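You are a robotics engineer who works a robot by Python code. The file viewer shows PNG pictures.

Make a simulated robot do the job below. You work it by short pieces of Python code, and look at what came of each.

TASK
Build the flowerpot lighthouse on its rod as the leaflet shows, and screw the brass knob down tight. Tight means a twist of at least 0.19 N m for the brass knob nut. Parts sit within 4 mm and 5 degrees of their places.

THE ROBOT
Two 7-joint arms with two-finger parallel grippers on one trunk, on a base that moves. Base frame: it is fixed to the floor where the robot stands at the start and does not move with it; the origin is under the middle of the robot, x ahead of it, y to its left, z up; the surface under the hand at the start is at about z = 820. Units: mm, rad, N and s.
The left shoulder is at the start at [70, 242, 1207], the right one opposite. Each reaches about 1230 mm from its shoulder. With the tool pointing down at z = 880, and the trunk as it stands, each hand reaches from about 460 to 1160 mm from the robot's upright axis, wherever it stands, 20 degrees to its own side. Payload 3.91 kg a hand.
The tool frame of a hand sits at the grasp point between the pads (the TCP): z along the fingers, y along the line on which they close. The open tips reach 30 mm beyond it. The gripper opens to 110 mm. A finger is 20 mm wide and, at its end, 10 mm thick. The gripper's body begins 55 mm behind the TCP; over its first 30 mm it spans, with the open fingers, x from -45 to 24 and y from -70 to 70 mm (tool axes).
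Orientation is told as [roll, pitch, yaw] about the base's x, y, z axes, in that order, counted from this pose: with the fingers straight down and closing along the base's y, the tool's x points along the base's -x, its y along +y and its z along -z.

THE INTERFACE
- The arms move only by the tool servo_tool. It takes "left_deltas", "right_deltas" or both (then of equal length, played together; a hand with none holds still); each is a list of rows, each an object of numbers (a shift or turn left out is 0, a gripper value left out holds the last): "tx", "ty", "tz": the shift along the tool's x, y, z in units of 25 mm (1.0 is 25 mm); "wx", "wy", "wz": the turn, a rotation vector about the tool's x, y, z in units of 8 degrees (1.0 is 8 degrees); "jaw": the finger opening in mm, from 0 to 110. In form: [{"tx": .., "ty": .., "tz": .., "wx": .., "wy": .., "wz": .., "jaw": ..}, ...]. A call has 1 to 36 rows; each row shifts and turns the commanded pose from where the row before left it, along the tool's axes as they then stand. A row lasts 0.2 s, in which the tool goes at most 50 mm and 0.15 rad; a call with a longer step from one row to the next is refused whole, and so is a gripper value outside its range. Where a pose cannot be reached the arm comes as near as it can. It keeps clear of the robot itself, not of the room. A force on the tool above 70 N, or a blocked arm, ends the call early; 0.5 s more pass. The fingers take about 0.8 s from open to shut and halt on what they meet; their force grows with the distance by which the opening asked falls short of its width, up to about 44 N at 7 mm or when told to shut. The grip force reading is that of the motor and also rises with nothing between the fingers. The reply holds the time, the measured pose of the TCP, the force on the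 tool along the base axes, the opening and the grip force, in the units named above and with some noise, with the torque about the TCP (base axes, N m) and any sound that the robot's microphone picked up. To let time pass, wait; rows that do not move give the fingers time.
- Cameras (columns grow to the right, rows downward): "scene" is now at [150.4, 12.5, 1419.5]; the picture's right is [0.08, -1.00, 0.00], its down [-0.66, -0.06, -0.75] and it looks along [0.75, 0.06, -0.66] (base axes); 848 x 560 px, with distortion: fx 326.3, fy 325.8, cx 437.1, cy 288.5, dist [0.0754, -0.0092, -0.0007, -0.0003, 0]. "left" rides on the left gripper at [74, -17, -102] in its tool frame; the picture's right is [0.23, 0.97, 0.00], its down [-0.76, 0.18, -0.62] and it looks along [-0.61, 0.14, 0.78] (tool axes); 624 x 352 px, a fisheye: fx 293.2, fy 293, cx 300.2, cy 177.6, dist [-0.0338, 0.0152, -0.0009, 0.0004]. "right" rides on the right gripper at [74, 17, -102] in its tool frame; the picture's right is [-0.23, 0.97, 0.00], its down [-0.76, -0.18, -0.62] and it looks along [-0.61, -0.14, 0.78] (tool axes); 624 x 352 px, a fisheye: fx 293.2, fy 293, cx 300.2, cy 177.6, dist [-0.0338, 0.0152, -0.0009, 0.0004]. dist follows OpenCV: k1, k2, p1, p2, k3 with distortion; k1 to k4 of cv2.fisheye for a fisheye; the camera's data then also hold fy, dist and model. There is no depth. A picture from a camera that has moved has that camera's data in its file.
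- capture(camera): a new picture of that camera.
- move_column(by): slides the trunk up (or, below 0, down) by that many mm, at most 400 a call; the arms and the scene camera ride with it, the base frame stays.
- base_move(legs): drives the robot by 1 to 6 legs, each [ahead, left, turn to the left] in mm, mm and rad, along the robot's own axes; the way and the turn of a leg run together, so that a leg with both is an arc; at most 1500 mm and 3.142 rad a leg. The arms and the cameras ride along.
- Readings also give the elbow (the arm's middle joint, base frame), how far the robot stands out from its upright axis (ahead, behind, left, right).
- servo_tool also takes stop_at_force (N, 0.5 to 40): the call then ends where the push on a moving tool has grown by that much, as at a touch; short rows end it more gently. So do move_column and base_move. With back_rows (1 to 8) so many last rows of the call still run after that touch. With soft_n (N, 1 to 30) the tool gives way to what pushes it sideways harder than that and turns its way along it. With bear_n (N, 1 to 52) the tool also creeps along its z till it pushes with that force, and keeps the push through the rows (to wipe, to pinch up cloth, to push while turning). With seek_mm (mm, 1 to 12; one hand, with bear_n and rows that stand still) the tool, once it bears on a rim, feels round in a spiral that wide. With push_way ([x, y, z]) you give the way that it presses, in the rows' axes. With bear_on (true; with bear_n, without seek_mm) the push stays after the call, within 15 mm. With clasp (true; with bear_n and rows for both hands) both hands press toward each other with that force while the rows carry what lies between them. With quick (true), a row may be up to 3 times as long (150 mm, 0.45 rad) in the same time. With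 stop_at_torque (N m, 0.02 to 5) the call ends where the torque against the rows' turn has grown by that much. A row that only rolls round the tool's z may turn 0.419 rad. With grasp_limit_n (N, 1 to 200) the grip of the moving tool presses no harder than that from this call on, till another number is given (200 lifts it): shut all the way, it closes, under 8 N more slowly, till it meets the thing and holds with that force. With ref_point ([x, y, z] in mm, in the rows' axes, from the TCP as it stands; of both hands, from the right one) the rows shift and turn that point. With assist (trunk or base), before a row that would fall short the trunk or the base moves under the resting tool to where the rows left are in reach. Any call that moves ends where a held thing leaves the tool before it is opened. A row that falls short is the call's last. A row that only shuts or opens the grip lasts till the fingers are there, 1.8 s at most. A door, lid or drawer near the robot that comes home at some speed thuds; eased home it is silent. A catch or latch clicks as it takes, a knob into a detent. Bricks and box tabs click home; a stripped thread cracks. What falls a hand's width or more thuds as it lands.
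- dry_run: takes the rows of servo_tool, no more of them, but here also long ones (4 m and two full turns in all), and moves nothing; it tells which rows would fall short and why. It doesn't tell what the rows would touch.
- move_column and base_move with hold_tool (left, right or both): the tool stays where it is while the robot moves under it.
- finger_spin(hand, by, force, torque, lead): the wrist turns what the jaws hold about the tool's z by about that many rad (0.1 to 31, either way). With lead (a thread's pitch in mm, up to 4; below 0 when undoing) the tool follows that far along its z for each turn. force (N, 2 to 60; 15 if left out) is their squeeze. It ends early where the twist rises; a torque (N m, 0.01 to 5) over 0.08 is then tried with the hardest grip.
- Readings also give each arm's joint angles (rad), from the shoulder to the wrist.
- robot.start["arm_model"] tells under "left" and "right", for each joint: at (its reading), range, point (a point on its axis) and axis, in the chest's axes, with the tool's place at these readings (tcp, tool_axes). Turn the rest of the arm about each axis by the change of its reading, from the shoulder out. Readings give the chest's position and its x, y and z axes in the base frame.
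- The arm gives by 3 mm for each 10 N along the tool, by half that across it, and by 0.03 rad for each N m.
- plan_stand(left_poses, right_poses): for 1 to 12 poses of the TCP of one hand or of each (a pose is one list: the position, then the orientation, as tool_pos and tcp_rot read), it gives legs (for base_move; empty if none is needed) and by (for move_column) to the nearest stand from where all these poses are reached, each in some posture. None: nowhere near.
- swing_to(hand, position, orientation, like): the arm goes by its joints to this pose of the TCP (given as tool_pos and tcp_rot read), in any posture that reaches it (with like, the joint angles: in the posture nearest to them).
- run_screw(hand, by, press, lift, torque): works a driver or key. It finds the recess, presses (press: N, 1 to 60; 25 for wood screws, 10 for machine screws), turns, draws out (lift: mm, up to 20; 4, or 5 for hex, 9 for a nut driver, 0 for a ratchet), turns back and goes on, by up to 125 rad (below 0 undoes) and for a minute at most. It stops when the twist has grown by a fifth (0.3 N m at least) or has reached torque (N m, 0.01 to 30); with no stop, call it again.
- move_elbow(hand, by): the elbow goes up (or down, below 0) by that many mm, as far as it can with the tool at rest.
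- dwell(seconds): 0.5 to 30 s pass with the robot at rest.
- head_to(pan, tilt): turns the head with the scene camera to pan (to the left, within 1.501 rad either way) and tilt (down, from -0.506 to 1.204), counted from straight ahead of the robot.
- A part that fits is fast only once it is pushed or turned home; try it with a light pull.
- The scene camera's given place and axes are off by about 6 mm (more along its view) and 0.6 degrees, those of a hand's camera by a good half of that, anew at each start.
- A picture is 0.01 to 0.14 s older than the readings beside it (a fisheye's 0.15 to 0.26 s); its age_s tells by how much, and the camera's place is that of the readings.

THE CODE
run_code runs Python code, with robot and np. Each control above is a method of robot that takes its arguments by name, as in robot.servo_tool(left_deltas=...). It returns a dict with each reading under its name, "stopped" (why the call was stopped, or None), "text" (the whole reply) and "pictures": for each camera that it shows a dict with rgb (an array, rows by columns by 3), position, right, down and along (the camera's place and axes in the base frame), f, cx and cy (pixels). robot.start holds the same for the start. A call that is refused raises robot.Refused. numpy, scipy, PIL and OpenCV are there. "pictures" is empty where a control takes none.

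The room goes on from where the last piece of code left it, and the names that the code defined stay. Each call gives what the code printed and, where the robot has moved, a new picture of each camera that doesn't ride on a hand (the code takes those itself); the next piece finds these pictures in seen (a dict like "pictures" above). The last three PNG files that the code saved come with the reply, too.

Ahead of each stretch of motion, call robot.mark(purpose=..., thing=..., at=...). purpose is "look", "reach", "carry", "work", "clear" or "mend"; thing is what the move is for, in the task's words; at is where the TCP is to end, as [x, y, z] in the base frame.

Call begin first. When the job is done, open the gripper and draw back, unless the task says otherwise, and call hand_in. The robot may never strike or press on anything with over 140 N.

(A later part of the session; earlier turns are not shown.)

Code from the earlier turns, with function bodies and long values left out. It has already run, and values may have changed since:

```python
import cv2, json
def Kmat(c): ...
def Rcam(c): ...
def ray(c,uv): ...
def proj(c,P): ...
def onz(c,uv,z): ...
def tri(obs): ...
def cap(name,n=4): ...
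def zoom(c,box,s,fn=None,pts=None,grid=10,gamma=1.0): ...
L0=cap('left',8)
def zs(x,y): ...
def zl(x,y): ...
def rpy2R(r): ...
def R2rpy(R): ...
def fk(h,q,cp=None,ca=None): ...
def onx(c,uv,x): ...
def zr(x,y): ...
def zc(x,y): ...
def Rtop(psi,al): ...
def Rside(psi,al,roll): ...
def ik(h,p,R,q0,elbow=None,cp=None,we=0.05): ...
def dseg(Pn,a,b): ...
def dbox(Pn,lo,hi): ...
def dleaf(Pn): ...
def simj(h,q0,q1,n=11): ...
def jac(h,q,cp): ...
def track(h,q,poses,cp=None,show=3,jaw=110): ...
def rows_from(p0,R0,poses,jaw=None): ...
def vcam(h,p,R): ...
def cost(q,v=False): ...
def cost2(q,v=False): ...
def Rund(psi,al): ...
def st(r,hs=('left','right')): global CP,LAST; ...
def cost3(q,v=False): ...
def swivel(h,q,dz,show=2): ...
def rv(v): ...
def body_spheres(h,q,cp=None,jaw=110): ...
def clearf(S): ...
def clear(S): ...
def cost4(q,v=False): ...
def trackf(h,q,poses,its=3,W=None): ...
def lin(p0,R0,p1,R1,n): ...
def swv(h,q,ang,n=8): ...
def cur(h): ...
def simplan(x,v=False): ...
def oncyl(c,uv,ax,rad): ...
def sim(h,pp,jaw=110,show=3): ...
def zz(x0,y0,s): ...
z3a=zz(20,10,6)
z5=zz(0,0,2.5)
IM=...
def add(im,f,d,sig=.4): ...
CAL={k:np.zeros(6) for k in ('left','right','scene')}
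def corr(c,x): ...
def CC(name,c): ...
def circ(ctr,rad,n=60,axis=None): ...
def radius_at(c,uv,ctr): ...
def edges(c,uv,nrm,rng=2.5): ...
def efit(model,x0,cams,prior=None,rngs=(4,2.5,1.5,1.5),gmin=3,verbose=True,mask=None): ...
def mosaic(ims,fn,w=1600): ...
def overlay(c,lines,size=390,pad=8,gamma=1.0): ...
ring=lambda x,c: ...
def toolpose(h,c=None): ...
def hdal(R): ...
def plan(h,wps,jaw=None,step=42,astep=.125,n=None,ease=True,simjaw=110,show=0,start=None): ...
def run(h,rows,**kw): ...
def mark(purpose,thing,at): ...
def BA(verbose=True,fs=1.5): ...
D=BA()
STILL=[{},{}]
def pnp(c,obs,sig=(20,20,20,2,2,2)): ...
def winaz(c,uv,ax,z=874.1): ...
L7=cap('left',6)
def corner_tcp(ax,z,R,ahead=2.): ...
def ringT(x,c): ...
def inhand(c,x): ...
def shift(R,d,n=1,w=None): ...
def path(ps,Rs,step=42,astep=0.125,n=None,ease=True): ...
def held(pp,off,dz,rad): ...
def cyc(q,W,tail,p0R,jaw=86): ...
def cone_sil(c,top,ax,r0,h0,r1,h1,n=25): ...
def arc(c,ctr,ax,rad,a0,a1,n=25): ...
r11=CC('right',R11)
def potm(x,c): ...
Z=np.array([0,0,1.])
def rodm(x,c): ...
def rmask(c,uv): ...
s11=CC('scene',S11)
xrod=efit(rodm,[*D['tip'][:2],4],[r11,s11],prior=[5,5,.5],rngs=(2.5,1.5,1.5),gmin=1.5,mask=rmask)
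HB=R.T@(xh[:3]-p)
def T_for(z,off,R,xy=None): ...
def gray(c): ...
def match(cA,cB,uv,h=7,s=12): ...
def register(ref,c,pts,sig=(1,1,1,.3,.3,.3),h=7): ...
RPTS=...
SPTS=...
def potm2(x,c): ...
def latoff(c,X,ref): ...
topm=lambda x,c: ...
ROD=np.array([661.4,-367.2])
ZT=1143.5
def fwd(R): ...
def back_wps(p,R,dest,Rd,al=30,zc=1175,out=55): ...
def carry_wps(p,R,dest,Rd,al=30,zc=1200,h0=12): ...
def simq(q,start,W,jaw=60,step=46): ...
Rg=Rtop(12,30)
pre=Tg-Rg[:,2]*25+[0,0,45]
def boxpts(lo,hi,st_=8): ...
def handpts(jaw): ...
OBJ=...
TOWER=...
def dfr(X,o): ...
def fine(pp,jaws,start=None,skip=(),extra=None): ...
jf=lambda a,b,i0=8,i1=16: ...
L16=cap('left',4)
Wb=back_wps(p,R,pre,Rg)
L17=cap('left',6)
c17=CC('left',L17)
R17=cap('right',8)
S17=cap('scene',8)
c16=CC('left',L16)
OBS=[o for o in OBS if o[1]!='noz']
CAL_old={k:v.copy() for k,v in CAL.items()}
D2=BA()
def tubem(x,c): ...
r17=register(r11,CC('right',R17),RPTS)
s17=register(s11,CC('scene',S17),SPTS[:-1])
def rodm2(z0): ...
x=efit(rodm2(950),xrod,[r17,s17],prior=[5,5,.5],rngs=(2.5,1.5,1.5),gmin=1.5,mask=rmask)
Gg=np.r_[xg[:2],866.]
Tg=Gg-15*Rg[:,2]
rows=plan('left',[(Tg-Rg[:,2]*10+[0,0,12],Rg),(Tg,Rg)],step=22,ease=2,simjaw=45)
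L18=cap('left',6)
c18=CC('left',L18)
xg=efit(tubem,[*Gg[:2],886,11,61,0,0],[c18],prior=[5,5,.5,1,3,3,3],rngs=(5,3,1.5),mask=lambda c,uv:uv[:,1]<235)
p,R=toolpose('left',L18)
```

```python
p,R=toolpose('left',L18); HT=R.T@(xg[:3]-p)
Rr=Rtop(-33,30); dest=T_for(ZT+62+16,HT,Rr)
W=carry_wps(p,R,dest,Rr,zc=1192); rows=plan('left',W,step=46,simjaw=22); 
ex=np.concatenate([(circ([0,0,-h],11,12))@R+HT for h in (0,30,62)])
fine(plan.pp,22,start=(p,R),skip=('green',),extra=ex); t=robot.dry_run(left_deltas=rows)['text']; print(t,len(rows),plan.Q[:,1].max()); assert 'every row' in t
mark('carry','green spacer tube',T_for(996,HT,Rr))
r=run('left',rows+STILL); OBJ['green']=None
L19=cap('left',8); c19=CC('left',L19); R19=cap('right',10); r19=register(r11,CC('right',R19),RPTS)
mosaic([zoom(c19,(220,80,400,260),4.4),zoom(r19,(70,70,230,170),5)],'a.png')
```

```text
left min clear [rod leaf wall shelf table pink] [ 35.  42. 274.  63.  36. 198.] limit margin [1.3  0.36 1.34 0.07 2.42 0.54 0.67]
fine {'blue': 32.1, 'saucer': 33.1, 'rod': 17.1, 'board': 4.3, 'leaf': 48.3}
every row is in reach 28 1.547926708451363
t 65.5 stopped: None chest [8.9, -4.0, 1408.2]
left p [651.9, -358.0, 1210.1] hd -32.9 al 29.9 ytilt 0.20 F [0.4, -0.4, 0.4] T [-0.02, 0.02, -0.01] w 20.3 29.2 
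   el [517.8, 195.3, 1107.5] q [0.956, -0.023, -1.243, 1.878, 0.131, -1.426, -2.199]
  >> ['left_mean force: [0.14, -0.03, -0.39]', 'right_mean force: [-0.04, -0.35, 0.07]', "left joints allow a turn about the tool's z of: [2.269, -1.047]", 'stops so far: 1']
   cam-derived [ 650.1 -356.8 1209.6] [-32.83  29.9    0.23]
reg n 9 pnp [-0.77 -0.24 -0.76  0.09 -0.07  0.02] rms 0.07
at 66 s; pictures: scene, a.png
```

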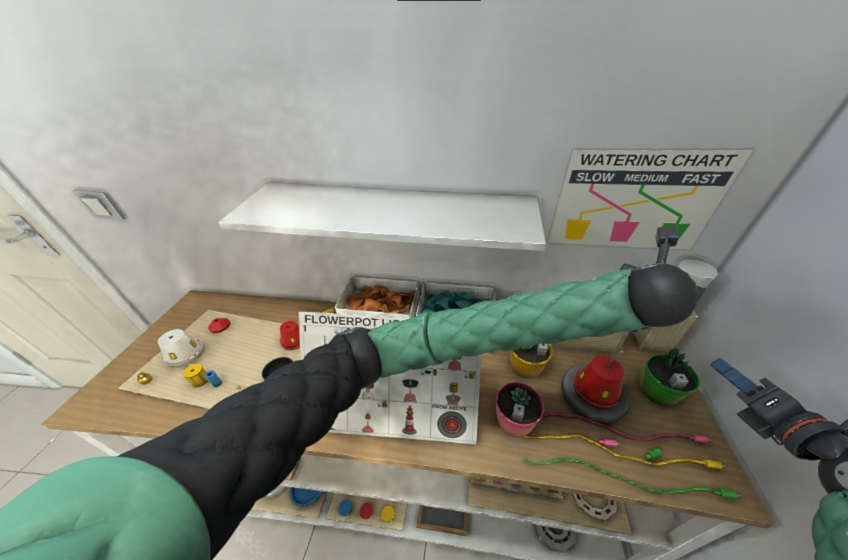

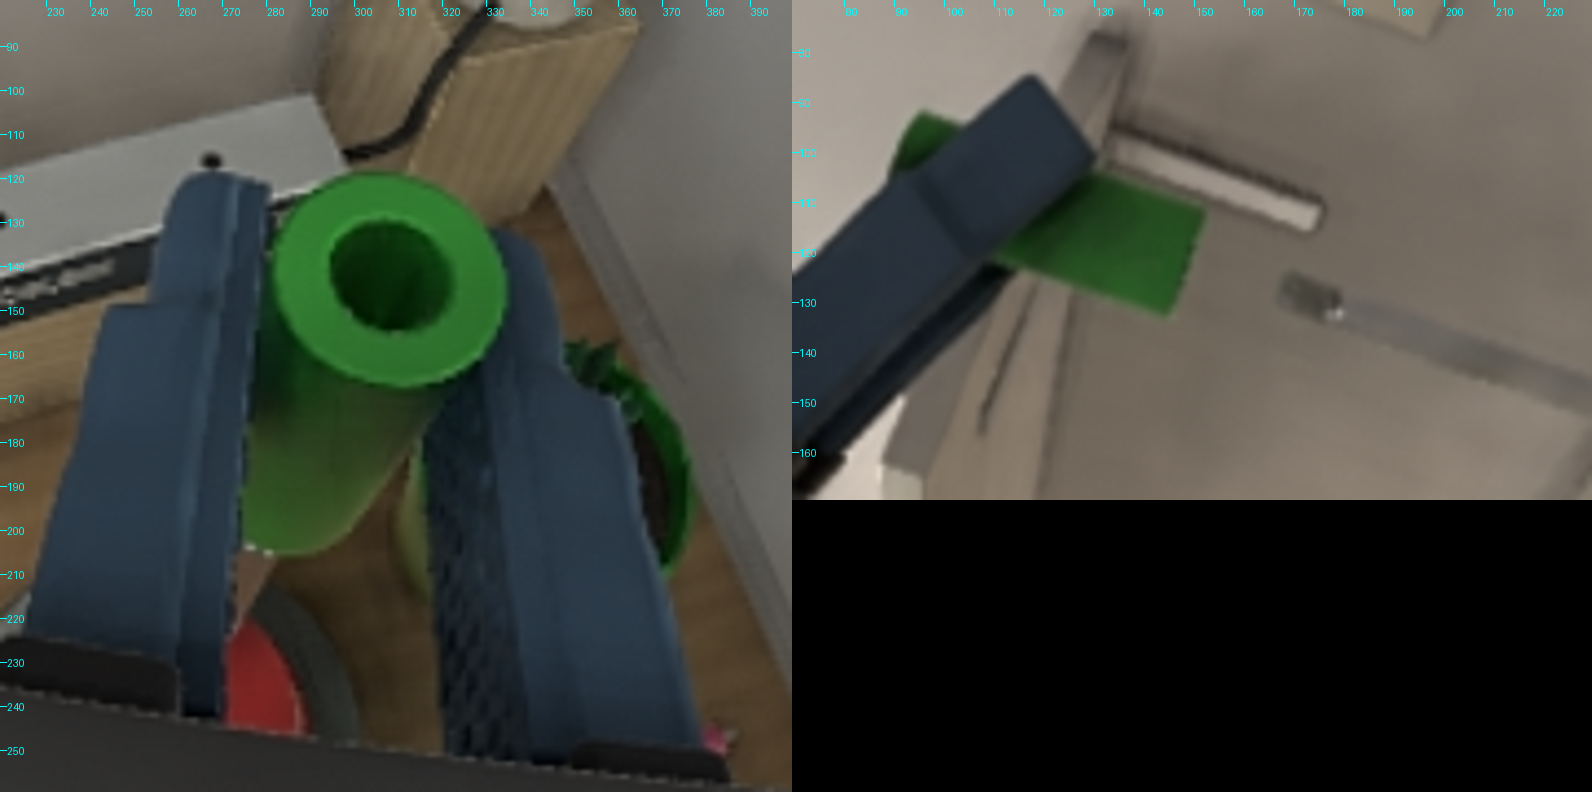

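```python
SH=np.array([xrod[0]-ROD[0],xrod[1]-ROD[1],2.3])
def toL(c): d=dict(c); d['position']=c['position']-SH; return d
def colmask(c,col):
    hsv=cv2.cvtColor(c['rgb'],cv2.COLOR_RGB2HSV).astype(int); H,S,V=hsv[...,0],hsv[...,1],hsv[...,2]
    return (H>95)&(H<120)&(S>40)&(V<150)   # finger blue
def notfinger(c,uv):
    if '_fm' not in c: c['_fm']=cv2.dilate(colmask(c,0).astype(np.uint8),np.ones((5,5),np.uint8))
    u=np.clip(uv.round().astype(int),0,[c['rgb'].shape[1]-1,c['rgb'].shape[0]-1]); return c['_fm'][u[:,1],u[:,0]]==0
def tubeJ(x,c):
    Rt=rv(np.radians([x[5],x[6],0])); ax=Rt[:,2]; bot=x[:3]-x[4]*ax
    if c['position'][2]>x[2]+20: return [circ(x[:3],x[3],40,Rt),arc(c,bot,ax,x[3],-80,80)]+cone_sil(c,x[:3],ax,x[3],4,x[3],x[4]-3,20)
    up=c['position'][2]>bot[2]
    return [arc(c,x[:3],ax,x[3],-75,75,15),arc(c,bot,ax,x[3],*((-75,75) if up else (105,255)),15)]+cone_sil(c,x[:3],ax,x[3],2,x[3],x[4]-2,30)
r19L=toL(r19); p,R=toolpose('left',L19)
xt=efit(tubeJ,[*(p+R@HT),11,60,0,0],[c19,r19L],prior=[5,5,5,1,5,3,3],rngs=(5,3,1.5,1.5),mask=notfinger)
ax=rv(np.radians([xt[5],xt[6],0]))[:,2]; bot=xt[:3]-xt[4]*ax; print('top',xt[:3],'bottom',bot,'bottom-rod',bot[:2]-ROD,'in tool',R.T@(xt[:3]-p))
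m=rodm2(950); xo=efit(m,[*ROD,3.9],[r19L],prior=[.7,.7,.3],rngs=(2.5,1.5),gmin=1.5,mask=rmask)
mosaic([zoom(c19,(250,110,345,240),6,pts=np.concatenate([proj(c19,l) for l in tubeJ(xt,c19)+m([*ROD,4],c19)])),zoom(r19L,(80,80,200,145),8,pts=np.concatenate([proj(r19L,l) for l in tubeJ(xt,r19L)+m(xo,r19L)]))],'a.png')
```

```text
fit [ 659.77 -363.76 1221.66   11.01   60.23   -0.62   -0.54] +- [0.06 0.08 0.13 0.03 0.16 0.12 0.08] n 115 med 0.19 px
top [ 659.775 -363.757 1221.659] bottom [ 660.345 -364.412 1161.432] bottom-rod [-1.055  2.788] in tool [16.365  0.653  4.28 ]
  fit [ 661.31 -367.1     3.74] +- [0.48 0.52 0.06] n 44 med 0.10 px
at 66 s; pictures: a.png
```

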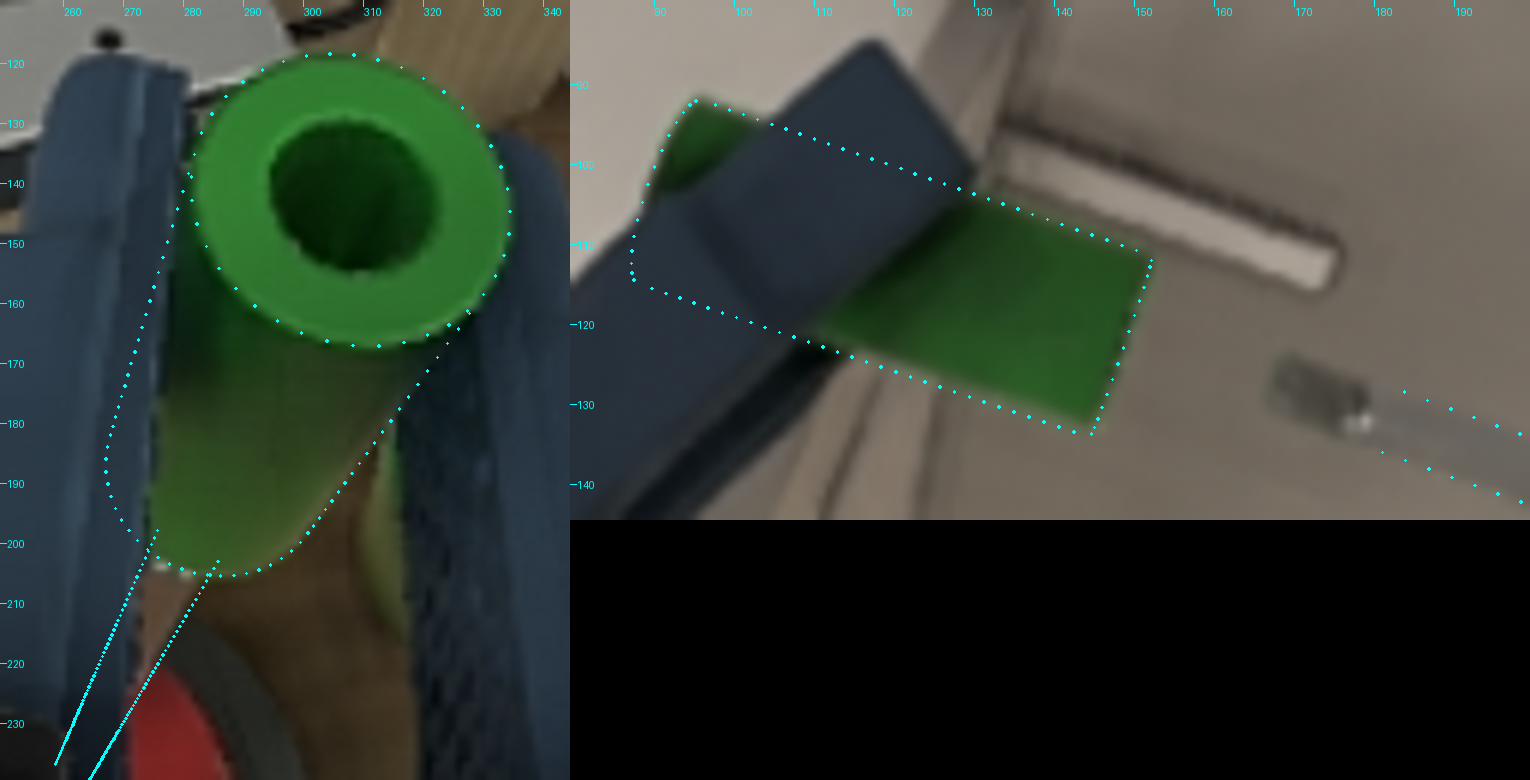

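```python
def align_rows(p,R,pt,ax,target,n=3):
    """turn the held part's axis upright about pt and bring pt to target"""
    w=np.cross(ax,Z); Rn=rv(w)@R; pn=np.array(target)-Rn@(R.T@(pt-p))
    return rows_from(p,R,lin(p,R,pn,Rn,n)),Rn
def slide(R,dz,lat=(0,0),v=18):
    n=max(3,int(np.ceil(dz/v))+2); w=np.minimum(3,np.minimum(np.arange(1,n+1),np.arange(n,0,-1)))
    return shift(R,[*lat,-dz],w=w)
p,R=toolpose('left',L19); HT=R.T@(xt[:3]-p); HTb=R.T@(bot-p)
rows,Rn=align_rows(p,R,bot,ax,[ROD[0]+.2,ROD[1]+.3,ZT+6],3)
r=run('left',rows+[{}]+shift(Rn,[0,0,-9],5)+shift(Rn,[0,0,-12],3),stop_at_force=3)
p,R=toolpose('left'); print('bottom now',p+R@HTb)
```

```text
t 68.0 stopped: stopped in row 10 (left hand): the force on the tool changed by as much as was asked; the commanded pose now lies on the row's line, as far along as the tool got chest [8.9, -4.1, 1408.1]
left p [655.5, -361.4, 1192.3] hd -32.4 al 30.8 ytilt -0.56 F [-0.2, 0.3, 0.2] T [0.01, 0.06, 0.05] w 20.3 29.3 
   el [514.8, 194.7, 1103.0] q [0.953, -0.024, -1.262, 1.854, 0.126, -1.414, -2.197]
  >> ["left joints allow a turn about the tool's z of: [2.269, -1.047]", 'stops so far: 1']
   cam-derived [ 654.9 -362.9 1190.5] [-32.85  30.73  -0.56]
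bottom now [ 664.86  -369.523 1142.173]
at 68 s; pictures: scene
```

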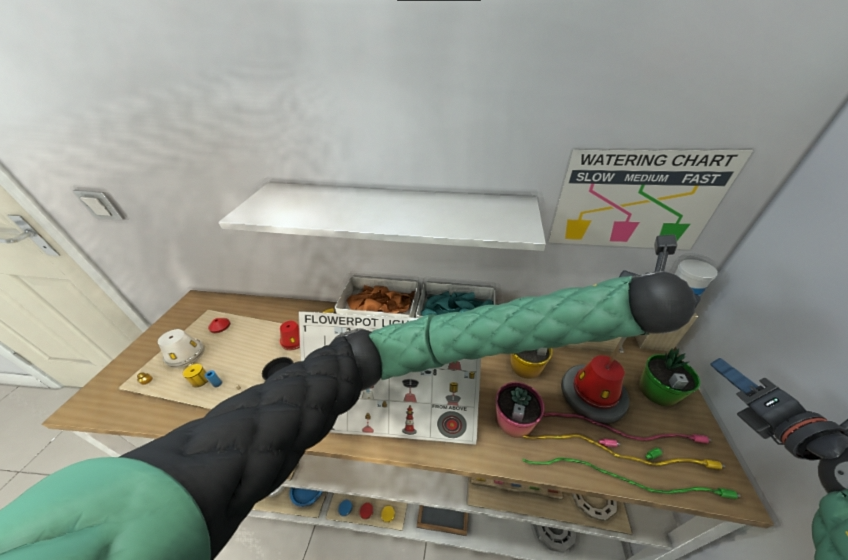

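```python
def meas_tube(length=60.2,fn='a.png',z0=950):
    global xt,ax,bot,p,R,cL,rL
    Lc=cap('left',8); cL=CC('left',Lc); rL=toL(register(r11,CC('right',cap('right',10)),RPTS)); p,R=toolpose('left',Lc)
    xt=efit(tubeJ,[*(p+R@HT),11,length,0,0],[cL,rL],prior=[5,5,5,.1,.5,3,3],rngs=(5,3,1.5,1.5),mask=notfinger)
    ax=rv(np.radians([xt[5],xt[6],0]))[:,2]; bot=xt[:3]-xt[4]*ax; print('top',xt[:3],'bottom',bot,'bottom-rod',bot[:2]-ROD,'in tool',R.T@(xt[:3]-p))
    m=lambda x,c: cone_sil(c,np.r_[x[:2],min(1128,bot[2]-4)],Z,x[2],0,x[2],min(1128,bot[2]-4)-z0,60)
    xo=efit(m,[*ROD,3.8],[rL],prior=[1.5,1.5,.2],rngs=(3,1.5),gmin=1.5,mask=rmask); print('rod seen by right: lateral',latoff(rL,xo,ROD)[1],' tube bottom lateral',latoff(rL,bot,ROD)[1])
    uv=proj(rL,bot).astype(int)
    mosaic([zoom(cL,(250,110,345,240),6,pts=np.concatenate([proj(cL,l) for l in tubeJ(xt,cL)+m([*ROD,4],cL)])),zoom(rL,(uv[0]-70,uv[1]-40,uv[0]+55,uv[1]+35),8,pts=np.concatenate([proj(rL,l) for l in tubeJ(xt,rL)+m(xo,rL)]))],fn)
print('commanded was',dest)
meas_tube()
```

```text
commanded was [ 651.56  -360.211 1209.728]
reg n 9 pnp [-1.09 -0.04 -0.84  0.07 -0.07  0.01] rms 0.07
  fit [ 664.39 -369.88 1202.77   11.01   60.21    0.49   -0.36] +- [0.07 0.08 0.15 0.04 0.18 0.15 0.09] n 119 med 0.31 px
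top [ 664.393 -369.878 1202.77 ] bottom [ 664.774 -369.364 1142.566] bottom-rod [ 3.374 -2.164] in tool [16.556  0.61   3.883]
  fit [ 661.42 -367.18    3.76] +- [1.02 1.1  0.07] n 46 med 0.17 px
rod seen by right: lateral -0.0030171382951291728  tube bottom lateral -3.9453652947328646
at 68 s; pictures: a.png
```

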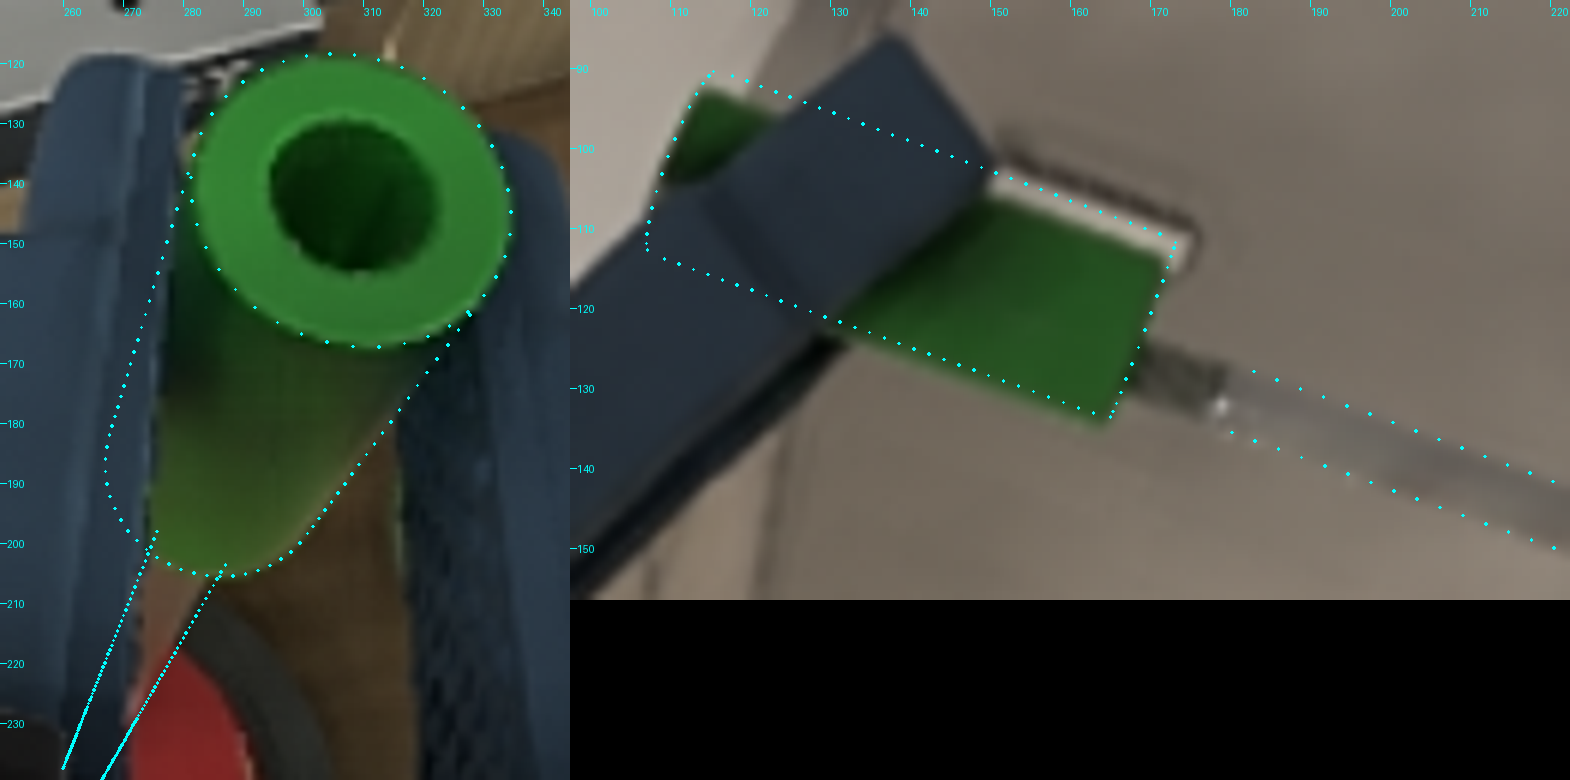

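```python
def chroma(c,w):
    d=dict(c); a=c['rgb'].astype(float); g=(a@np.array(w,float))/(a.sum(-1)+30)*255; d['_f']=np.repeat(g[...,None],3,-1)/1.7; return d
GREEN=(-.5,1,-.5);BLUE=(-1,0,1);RED=(1,-.5,-.5);YEL=(.5,.5,-1)
def side_tube(rc,x0,w,mask=notfinger):
    rg_=chroma(rc,w) if w is not None else rc
    x=efit(tubeJ,x0,[rg_],prior=[3,3,3,.4,.5,2,2],rngs=(5,3,1.5,1.5),mask=mask,gmin=2)
    a=rv(np.radians([x[5],x[6],0]))[:,2]; b=x[:3]-x[4]*a
    n=latoff(rc,b,ROD)[0]; print('side: bottom lateral %.2f top lateral %.2f bottom z %.1f n'%(latoff(rc,b,ROD)[1],latoff(rc,x,ROD)[1],b[2]),n); return x,b
xs_,bs=side_tube(rL,xt,GREEN)
xs0,_=side_tube(r19L,[659.8,-363.8,1221.7,11,60.2,0,0],GREEN)
def front_rod(cl,ztop,z0,side=(0,1)):
    m=lambda x,c: [cone_sil(c,np.r_[x[:2],ztop],Z,4,0,4,ztop-z0,40)[i] for i in side]
    x=efit(m,ROD,[cl],prior=[2,2],rngs=(2.5,1.5),gmin=2,mask=notfinger); return x,m
xo,m=front_rod(cL,1120,1050,side=(0,)); xo2,m2=front_rod(cL,1120,1050,side=(1,)); print([proj(cL,l[0][0]) for l in (m(xo,cL),m2(xo2,cL))])
nL,o,_=latoff(cL,bot,xo); print(nL,o, latoff(cL,bot,xo2)[1])
uv=proj(rL,bs).astype(int); zoom(rL,(uv[0]-70,uv[1]-40,uv[0]+55,uv[1]+35),8,'a.png',pts=np.concatenate([proj(rL,l) for l in tubeJ(xs_,rL)]))
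```

```text
fit [ 663.62 -367.84 1203.22    9.98   60.17    3.08   -2.97] +- [1.43 1.51 0.38 0.09 0.42 1.15 1.14] n 61 med 0.07 px
side: bottom lateral -2.16 top lateral -2.07 bottom z 1143.2 n [-0.733  0.68 ]
  fit [ 662.11 -362.02 1221.86   10.01   59.92   -0.84   -0.42] +- [1.68 1.82 0.59 0.1  0.5  0.91 0.88] n 62 med 0.09 px
side: bottom lateral 2.09 top lateral 3.01 bottom z 1161.9 n [-0.733  0.68 ]
  fit [ 662.12 -366.67] +- [1.27 1.7 ] n 42 med 0.11 px
  fit [ 661.4 -367.2] +- [2. 2.] n 2 med 0.00 px
[array([284.161, 205.945]), array([274.372, 201.404])]
[0.754 0.657] 0.2336043331697194 1.1837392091622927
at 68 s; pictures: a.png
```

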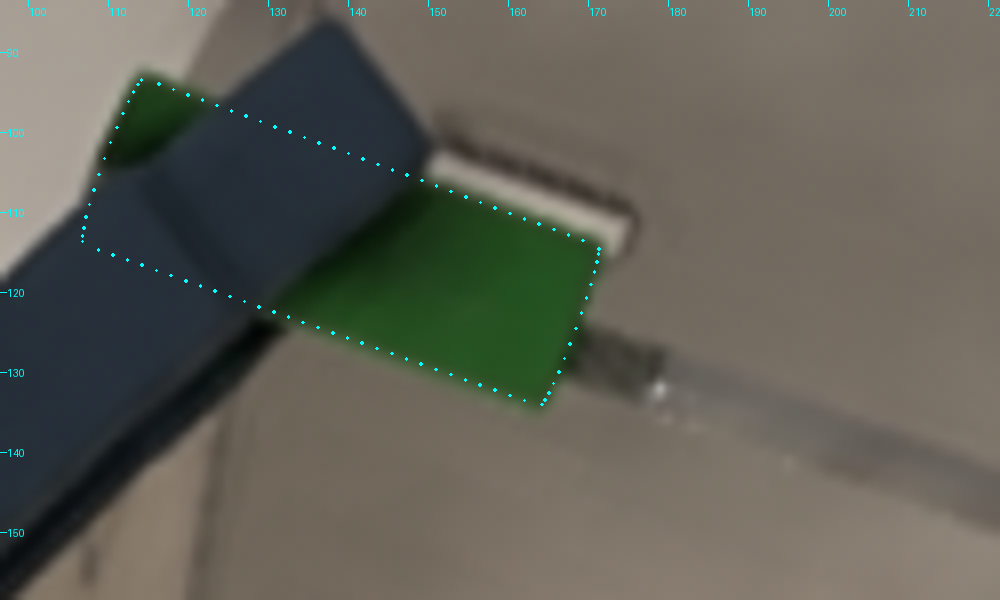

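```python
p,R=toolpose('left')
r=run('left',shift(R,[-1.76,1.32,1.0],2)+[{}]+shift(R,[0,0,-5],4)+shift(R,[0,0,-14],4)+STILL,stop_at_force=3)
def meas_tube(w,length,fn='a.png',z0=950):
    global xt,ax,bot,p,R,cL,rL,err
    Lc=cap('left',8); cL=CC('left',Lc); rL=toL(register(r11,CC('right',cap('right',10)),RPTS)); p,R=toolpose('left',Lc)
    top=p+R@HT; b0=p+R@HTb
    xs_,bs=side_tube(rL,[*top,10.3,length,0,0],w)
    m=lambda x,c: cone_sil(c,np.r_[x[:2],min(1128,b0[2]-4)],Z,x[2],0,x[2],min(1128,b0[2]-4)-z0,60)
    xo=efit(m,[*ROD,3.8],[rL],prior=[1.5,1.5,.2],rngs=(3,1.5),gmin=1.5,mask=rmask); nR,oR,_=latoff(rL,bs,xo)
    xf,mf=front_rod(cL,min(1120,b0[2]-22),max(z0,min(1120,b0[2]-22)-70),side=(0,)); nL,oL,_=latoff(cL,b0,xf)
    err=np.linalg.solve(np.array([nR,nL]),[oR,oL]); print('side %.2f front %.2f'%(oR,oL),'tube-rod',err,'| by pose',b0[:2]-ROD,'z',b0[2])
    uv=proj(rL,bs).astype(int)
    mosaic([zoom(cL,(250,60,345,240),4.5,pts=np.concatenate([proj(cL,l) for l in [circ(top,11,30)]+mf(xf,cL)])),zoom(rL,(uv[0]-70,uv[1]-40,uv[0]+55,uv[1]+35),8,pts=np.concatenate([proj(rL,l) for l in tubeJ(xs_,rL)+m(xo,rL)]))],fn)
meas_tube(GREEN,60.2)
```

```text
t 70.8 stopped: None chest [8.9, -4.1, 1408.2]
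left p [652.4, -359.6, 1173.7] hd -32.4 al 30.8 ytilt -0.56 F [0.5, -0.1, 0.4] T [0.06, 0.0, -0.02] w 20.3 29.0 
   el [509.8, 199.9, 1100.1] q [0.937, -0.012, -1.281, 1.852, 0.106, -1.395, -2.185]
  >> ['left_mean force: [-0.27, -0.24, 0.1]', 'right_mean force: [-0.01, 0.01, -0.12]', "left joints allow a turn about the tool's z of: [2.269, -1.047]", 'stops so far: 1']
   cam-derived [ 651.7 -360.3 1172.5] [-32.7   30.73  -0.64]
reg n 9 pnp [-1.02 -0.2  -0.78  0.08 -0.07  0.01] rms 0.07
  fit [ 661.11 -366.46 1185.07    9.94   60.19    1.01   -0.92] +- [1.34 1.44 0.26 0.09 0.41 0.92 0.89] n 62 med 0.06 px
side: bottom lateral 0.73 top lateral 0.72 bottom z 1124.9 n [-0.733  0.68 ]
  fit [ 661.35 -367.12    3.77] +- [1.02 1.1  0.06] n 42 med 0.17 px
  fit [ 662.02 -366.72] +- [1.29 1.65] n 40 med 0.10 px
side 0.64 front -0.34 tube-rod [-0.662  0.223] | by pose [0.332 0.281] z 1124.157126229205
at 71 s; pictures: scene, a.png
```

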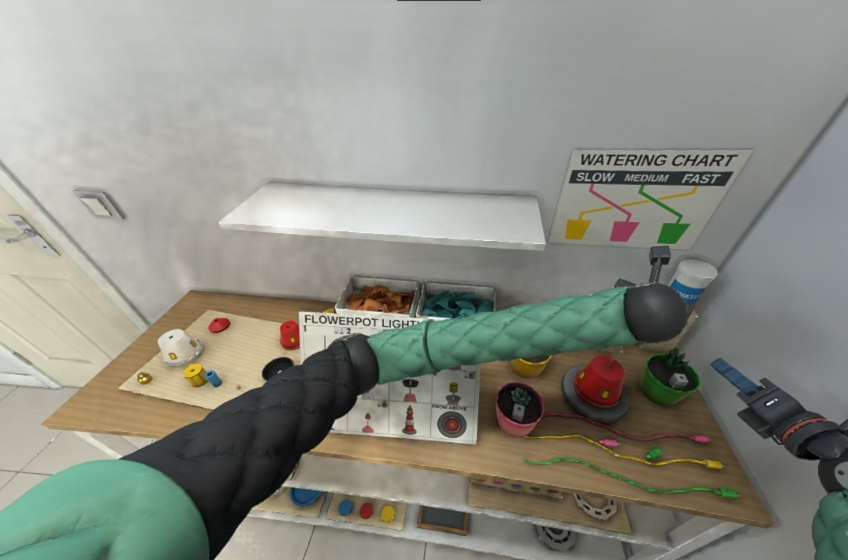

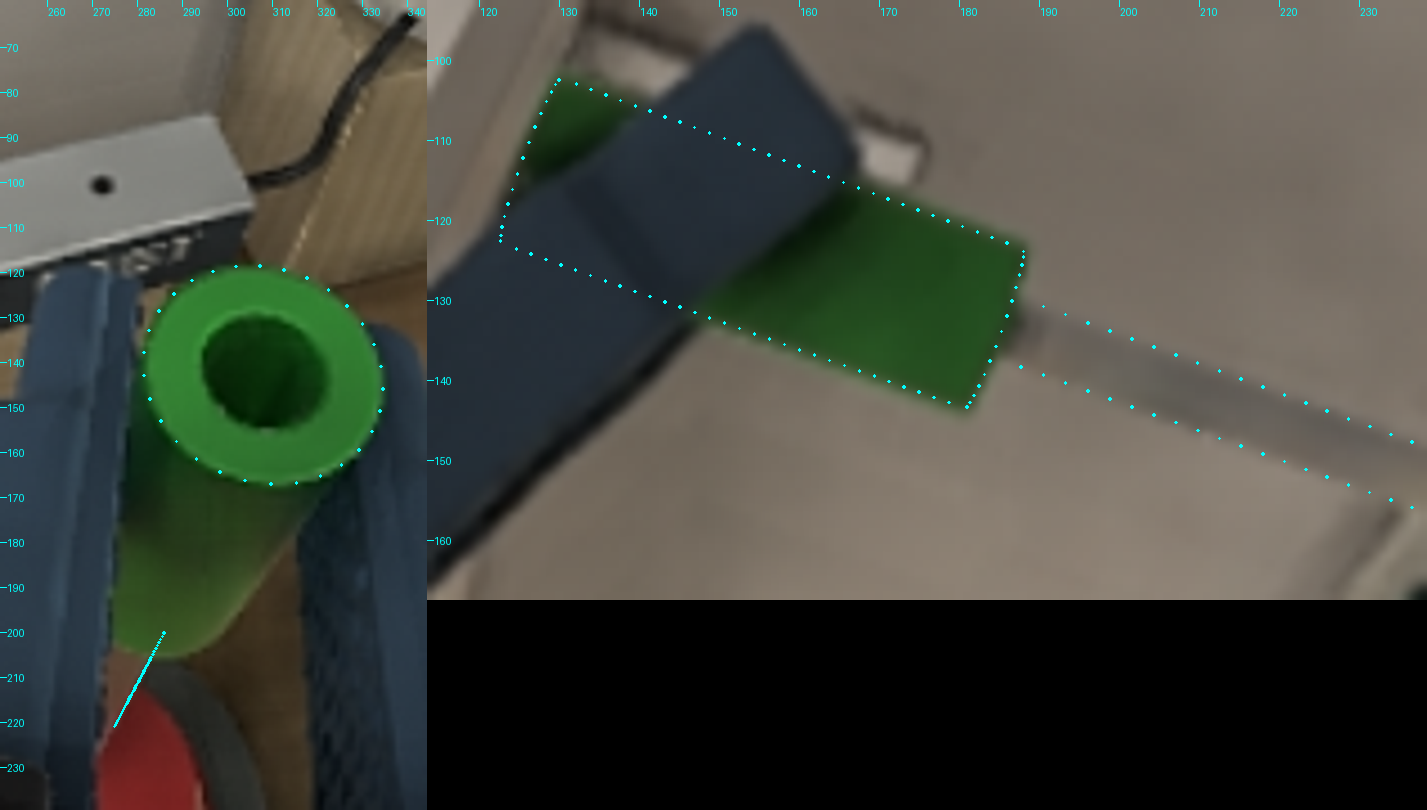

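```python
p,R=toolpose('left')
r=run('left',slide(R,182,(.3,0),v=22))
if not r['stopped']: r=run('left',shift(R,[0,0,-16],8),stop_at_force=2.5)
p,R=toolpose('left'); print('bottom',p+R@HTb)
L20=cap('left',4); zoom(L20,(160,0,460,260),3,'a.png')
```

```text
t 73.5 stopped: None chest [8.6, -3.7, 1408.1]
left p [653.0, -360.2, 991.1] hd -32.4 al 30.8 ytilt -0.56 F [0.8, 0.3, 0.5] T [-0.01, 0.02, 0.01] w 20.3 29.0 
   el [454.5, 224.8, 1027.6] q [0.782, 0.035, -1.405, 1.696, -0.087, -1.157, -2.087]
  >> ["left joints allow a turn about the tool's z of: [2.269, -1.222]", 'stops so far: 1']
   cam-derived [ 651.6 -360.   989.7] [-32.76  30.71  -0.53]
t 75.1 stopped: stopped in row 6 (left hand): the force on the tool changed by as much as was asked; the commanded pose now lies on the row's line, as far along as the tool got chest [8.7, -3.9, 1408.0]
left p [652.9, -359.7, 984.3] hd -32.4 al 30.8 ytilt -0.56 F [0.0, -0.1, 0.4] T [0.0, -0.04, 0.0] w 20.3 29.4 
   el [451.9, 225.8, 1026.2] q [0.777, 0.035, -1.41, 1.688, -0.094, -1.147, -2.08]
  >> ["left joints allow a turn about the tool's z of: [2.269, -1.222]", 'stops so far: 1']
   cam-derived [ 652.4 -361.   982.4] [-32.74  30.78  -0.56]
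bottom [ 662.347 -367.575  934.027]
at 75 s; pictures: scene, a.png
```

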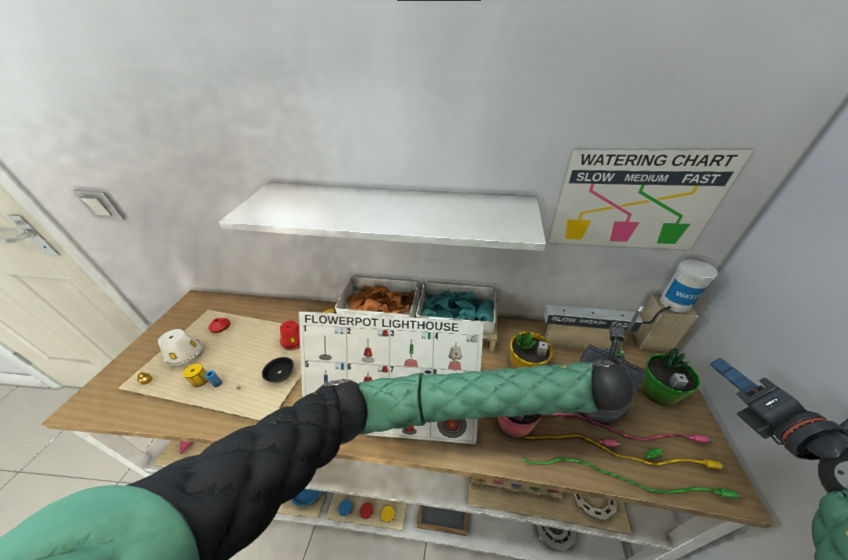

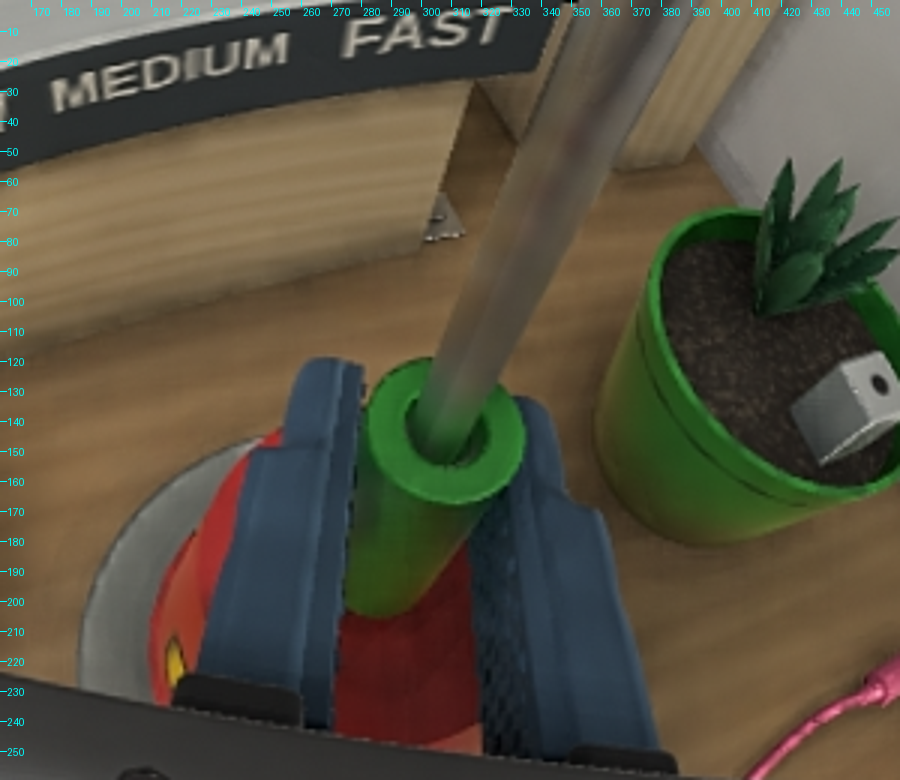

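```python
TOWER['t_green']=(*ROD,934,11,994,11)
qL=np.array(LAST['left_joint angles']); p,R=toolpose('left'); SR=body_spheres('right',np.array(LAST['right_joint angles']),jaw=6)
def back_wps(p,R,dest,Rd,al=30,zc=1180,out=55,h4=8):
    f=fwd(R); h0=hdal(R)[0]
    return [(p-f*out+[0,0,20],R),((596,-222,max(1132,p[2]+45)),Rtop((h0-33)/2,al)),((628,-30,max(zc+3,p[2]+30)),Rtop(-28,al)),((635,200,zc),Rtop(-12,al)),((625,420,zc-25),Rtop(h4,al)),(dest,Rd)]
def carry_wps(p,R,dest,Rd,al=30,zc=1200,h0=14,h1=8):
    hp=hdal(Rd)[0]
    return [(p+[0,0,60],R),((p[0]*.3+635*.7,p[1]*.55+420*.45,1095),Rtop(h0,al)),((645,400,zc-8),Rtop(h1,al)),((645,150,zc+8),Rtop(-27,al)),((638,-200,max(zc+8,dest[2]+15)),Rtop((hp-30)/2,al)),(dest,Rd)]
for hk,hp in ((8,-14),(0,-22),(-8,-30),(15,-7),(70,-42)):
    print(hk,hp); Rg=Rtop(hk,25); Tg=corner_tcp(D['white'],881,Rg); pre=Tg-Rg[:,2]*25+[0,0,45]; Rr=Rtop(hp,25)
    q=simq(qL,(p,R),back_wps(p,R,pre,Rg,al=27,h4=max(8,hk/2)),jaw=90); q=simq(q,(pre,Rg),[(Tg,Rg)],jaw=90); dest=T_for(1240,HB,Rr)
    q=simq(q,(Tg,Rg),carry_wps(Tg,Rg,dest,Rr,al=25,zc=1210,h0=max(14,hk*.6),h1=max(8,hk*.3)),jaw=70); q=simq(q,(dest,Rr),[(dest-[0,0,240],Rr)],jaw=90)
```

```text
8 -14
32 rows; elbow [ 105.  773. 1366.] [ 0.41  1.53 -1.11  1.65 -0.84 -0.35 -0.69] [ 34.  47. 247.  76. 102.  69.] right 94 lim [1.56 0.44 1.14 0.04 2.02 0.63 0.85] q2max 1.66 q6min 0.35
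4 rows; elbow [ 128.  764. 1312.] [ 0.41  1.42 -1.1   1.53 -0.94 -0.33 -0.63] [850. 317. 892. 296.  55. 681.] right 439 lim [1.56 1.05 1.46 0.88 1.92 1.66 2.32] q2max 1.51 q6min 0.33
32 rows; elbow [ 529.  136. 1141.] [ 1.03 -0.12 -1.32  1.84 -0.06 -1.71 -1.96] [ 68.  37. 240.  48.  66. 202.] right 103 lim [1.57 0.29 1.25 0.05 1.95 0.3  0.81] q2max 1.64 q6min 0.31
9 rows; elbow [ 470.  174. 1050.] [ 0.84 -0.04 -1.53  1.65 -0.27 -1.46 -1.75] [ 34.  44. 240. 135. 134.  74.] right 32 lim [1.95 0.29 1.04 0.68 2.59 0.31 1.05] q2max -0.04 q6min 1.46
0 -22
32 rows; elbow [ 105.  774. 1369.] [ 0.48  1.54 -1.19  1.59 -1.39 -0.27 -0.2 ] [ 34.  46. 247.  76. 102.  69.] right 94 lim [1.58 0.44 1.14 0.04 1.47 0.63 0.85] q2max 1.67 q6min 0.27
4 rows; elbow [ 132.  765. 1317.] [ 0.48  1.43 -1.19  1.48 -1.49 -0.28 -0.13] [850. 335. 893. 307.  55. 681.] right 440 lim [1.63 1.05 1.37 0.94 1.37 1.73 2.81] q2max 1.52 q6min 0.27
32 rows; elbow [ 537.  164. 1146.] [ 1.04 -0.06 -1.32  1.87  0.01 -1.59 -2.  ] [ 69.  36. 252.  48.  66. 216.] right 109 lim [1.64 0.34 1.25 0.05 1.39 0.42 0.82] q2max 1.64 q6min 0.22
9 rows; elbow [ 475.  199. 1052.] [ 0.85  0.   -1.52  1.69 -0.23 -1.33 -1.82] [ 34.  40. 243. 133. 136.  74.] right 45 lim [1.93 0.34 1.04 0.64 2.63 0.43 1.01] q2max 0.00 q6min 1.33
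-8 -30
32 rows; elbow [ 108.  773. 1368.] [ 0.59  1.53 -1.29  1.53 -2.05 -0.29  0.4 ] [ 34.  45. 247.  76. 102.  69.] right 94 lim [1.59 0.44 1.14 0.04 0.81 0.63 0.85] q2max 1.68 q6min 0.24
4 rows; elbow [ 139.  765. 1320.] [ 0.59  1.43 -1.31  1.41 -2.08 -0.32  0.4 ] [849. 351. 893. 318.  55. 681.] right 440 lim [1.74 1.05 1.26 1.   0.78 1.69 2.6 ] q2max 1.52 q6min 0.30
32 rows; elbow [ 545.  191. 1154.] [ 1.06 -0.01 -1.32  1.9   0.1  -1.46 -2.05] [ 70.  37. 254.  48.  66. 233.] right 117 lim [1.73 0.39 1.24 0.05 0.75 0.52 0.83] q2max 1.65 q6min 0.19
9 rows; elbow [ 478.  223. 1054.] [ 0.85  0.05 -1.52  1.72 -0.18 -1.19 -1.89] [ 35.  38. 246. 123. 138.  75.] right 60 lim [1.91 0.39 1.05 0.61 2.68 0.56 0.96] q2max 0.05 q6min 1.19
15 -7
32 rows; elbow [ 108.  773. 1360.] [ 0.39  1.52 -1.07  1.69 -0.55 -0.46 -0.92] [ 34.  47. 247.  76. 102.  69.] right 94 lim [1.54 0.44 1.14 0.04 2.31 0.63 0.85] q2max 1.64 q6min 0.46
4 rows; elbow [ 129.  763. 1306.] [ 0.38  1.41 -1.07  1.56 -0.63 -0.44 -0.89] [849. 302. 892. 286.  55. 680.] right 439 lim [1.53 1.06 1.49 0.84 2.23 1.55 2.08] q2max 1.50 q6min 0.44
32 rows; elbow [ 521.  112. 1136.] [ 1.01 -0.16 -1.31  1.79 -0.13 -1.81 -1.93] [ 68.  37. 227.  48.  66. 189.] right 99 lim [1.54 0.24 1.26 0.05 2.25 0.2  0.79] q2max 1.63 q6min 0.43
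9 rows; elbow [ 462.  151. 1046.] [ 0.82 -0.09 -1.52  1.61 -0.31 -1.57 -1.71] [ 33.  49. 227. 137. 130.  70.] right 22 lim [1.97 0.24 1.05 0.72 2.56 0.21 1.08] q2max -0.09 q6min 1.57
70 -42
33 rows; elbow [ 185.  730. 1223.] [ 0.45  1.21 -0.87  1.67  0.04 -1.47 -1.24] [ 34.  51. 247.  76. 102.  69.] right 94 lim [1.6  0.44 1.14 0.04 2.64 0.31 0.85] q2max 1.32 q6min 1.17
4 rows; elbow [ 195.  716. 1195.] [ 0.44  1.15 -0.89  1.55 -0.   -1.39 -1.22] [829. 155. 883. 164.  55. 633.] right 428 lim [1.59 1.37 1.67 0.86 2.83 0.55 1.76] q2max 1.20 q6min 1.39
33 rows; elbow [ 534.  218. 1132.] [ 1.01  0.03 -1.25  1.93  0.21 -1.27 -2.24] [ 71.  37. 259.  47.  66. 231.] right 131 lim [1.59 0.44 1.31 0.04 2.46 0.56 0.74] q2max 1.46 q6min 1.02
9 rows; elbow [ 453.  250. 1027.] [ 0.78  0.1  -1.41  1.74 -0.09 -0.97 -2.14] [ 36.  37. 252. 109. 111.  70.] right 68 lim [1.93 0.44 1.16 0.59 2.66 0.75 0.76] q2max 0.10 q6min 0.97
at 75 s; pictures: none, as the robot has not moved
```

```python
Rg=Rtop(75,25); Tg=corner_tcp(D['white'],881.5,Rg); pre=Tg-Rg[:,2]*22+[0,0,42]
Wb=back_wps(p,R,pre,Rg,al=28,h4=32); Wb[3]=(Wb[3][0],Rtop(-4,28))
rows=plan('left',Wb,step=46,jaw=jf(50,95,12,22)); fine(plan.pp,[r_['jaw'] for r_ in rows],start=(p,R)); t=robot.dry_run(left_deltas=rows)['text']; print(t,len(rows))
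fine(lin(pre,Rg,Tg,Rg,3),95,start=(pre,Rg))
assert 'every row' in t and len(rows)<=34
mark('clear','green spacer tube',p-fwd(R)*55+[0,0,20])
r=run('left',[{'jaw':50.}],grasp_limit_n=200)
mark('reach','white flowerpot',Tg)
r=run('left',rows+STILL)
L21=cap('left',6); c21=CC('left',L21)
xw=efit(ring,[*D['white'],29.5],[c21],prior=[5,5,.3,2],rngs=(6,3,1.5)); efit(ring,[*D['white'],29.5],[c21,CC('left',L7),CC('left',L0)],prior=[5,5,5,2],rngs=(6,3,1.5))
zoom(c21,(0,0,624,352),2.5,'a.png',pts=proj(c21,ring(xw,c21)[0]),grid=20)
```

```text
left min clear [rod leaf wall shelf table pink] [ 44.  52. 238.  72. 101.  67.] limit margin [1.6  0.44 1.14 0.04 2.66 0.38 0.84]
fine {'white': 37.3, 'rod': 18.8, 't_big': 24.9, 't_green': 11.8, 'leaf': 48.6}
every row is in reach 32
fine {'white': 12.8, 'blue': 37.5, 'lantern': 12.3, 'roof': 55.8, 'knob': 38.2, 'board': 58.0}
t 76.0 stopped: None chest [8.5, -3.9, 1408.1]
left p [652.8, -359.9, 984.1] hd -32.6 al 30.6 ytilt -0.38 F [-0.2, 0.7, 0.0] T [0.02, -0.01, 0.02] w 50.5 0.1 
   el [453.9, 224.1, 1026.9] q [0.775, 0.035, -1.41, 1.686, -0.094, -1.145, -2.079]
  >> ['left_mean force: [0.22, 0.22, -0.14]', 'right_mean force: [0.05, 0.24, 0.1]', "left joints allow a turn about the tool's z of: [2.269, -1.222]", 'stops so far: 1']
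   cam-derived [ 651.4 -360.5  983.2] [-32.74  30.66  -0.41]
t 83.7 stopped: None chest [6.8, 2.2, 1408.1]
left p [704.9, 749.8, 951.1] hd 74.8 al 25.4 ytilt -0.05 F [-0.1, 0.3, 0.1] T [-0.02, 0.01, -0.01] w 95.4 0.0 
   el [206.5, 724.8, 1201.4] q [0.471, 1.15, -0.855, 1.62, 0.044, -1.539, -1.248]
  >> ['left_mean force: [0.1, 0.29, 0.07]', 'right_mean force: [-0.11, -0.43, -0.09]', "left joints allow a turn about the tool's z of: [1.92, -6.283]", 'stops so far: 1']
   cam-derived [704.8 749.2 950.2] [74.79 25.55 -0.13]
  fit [712.64 789.43 902.12  29.43] +- [0.09 0.18 0.3  0.07] n 52 med 0.11 px
  fit [711.89 788.28 903.56  28.91] +- [0.07 0.15 0.19 0.06] n 148 med 0.34 px
at 84 s; pictures: scene, a.png
```

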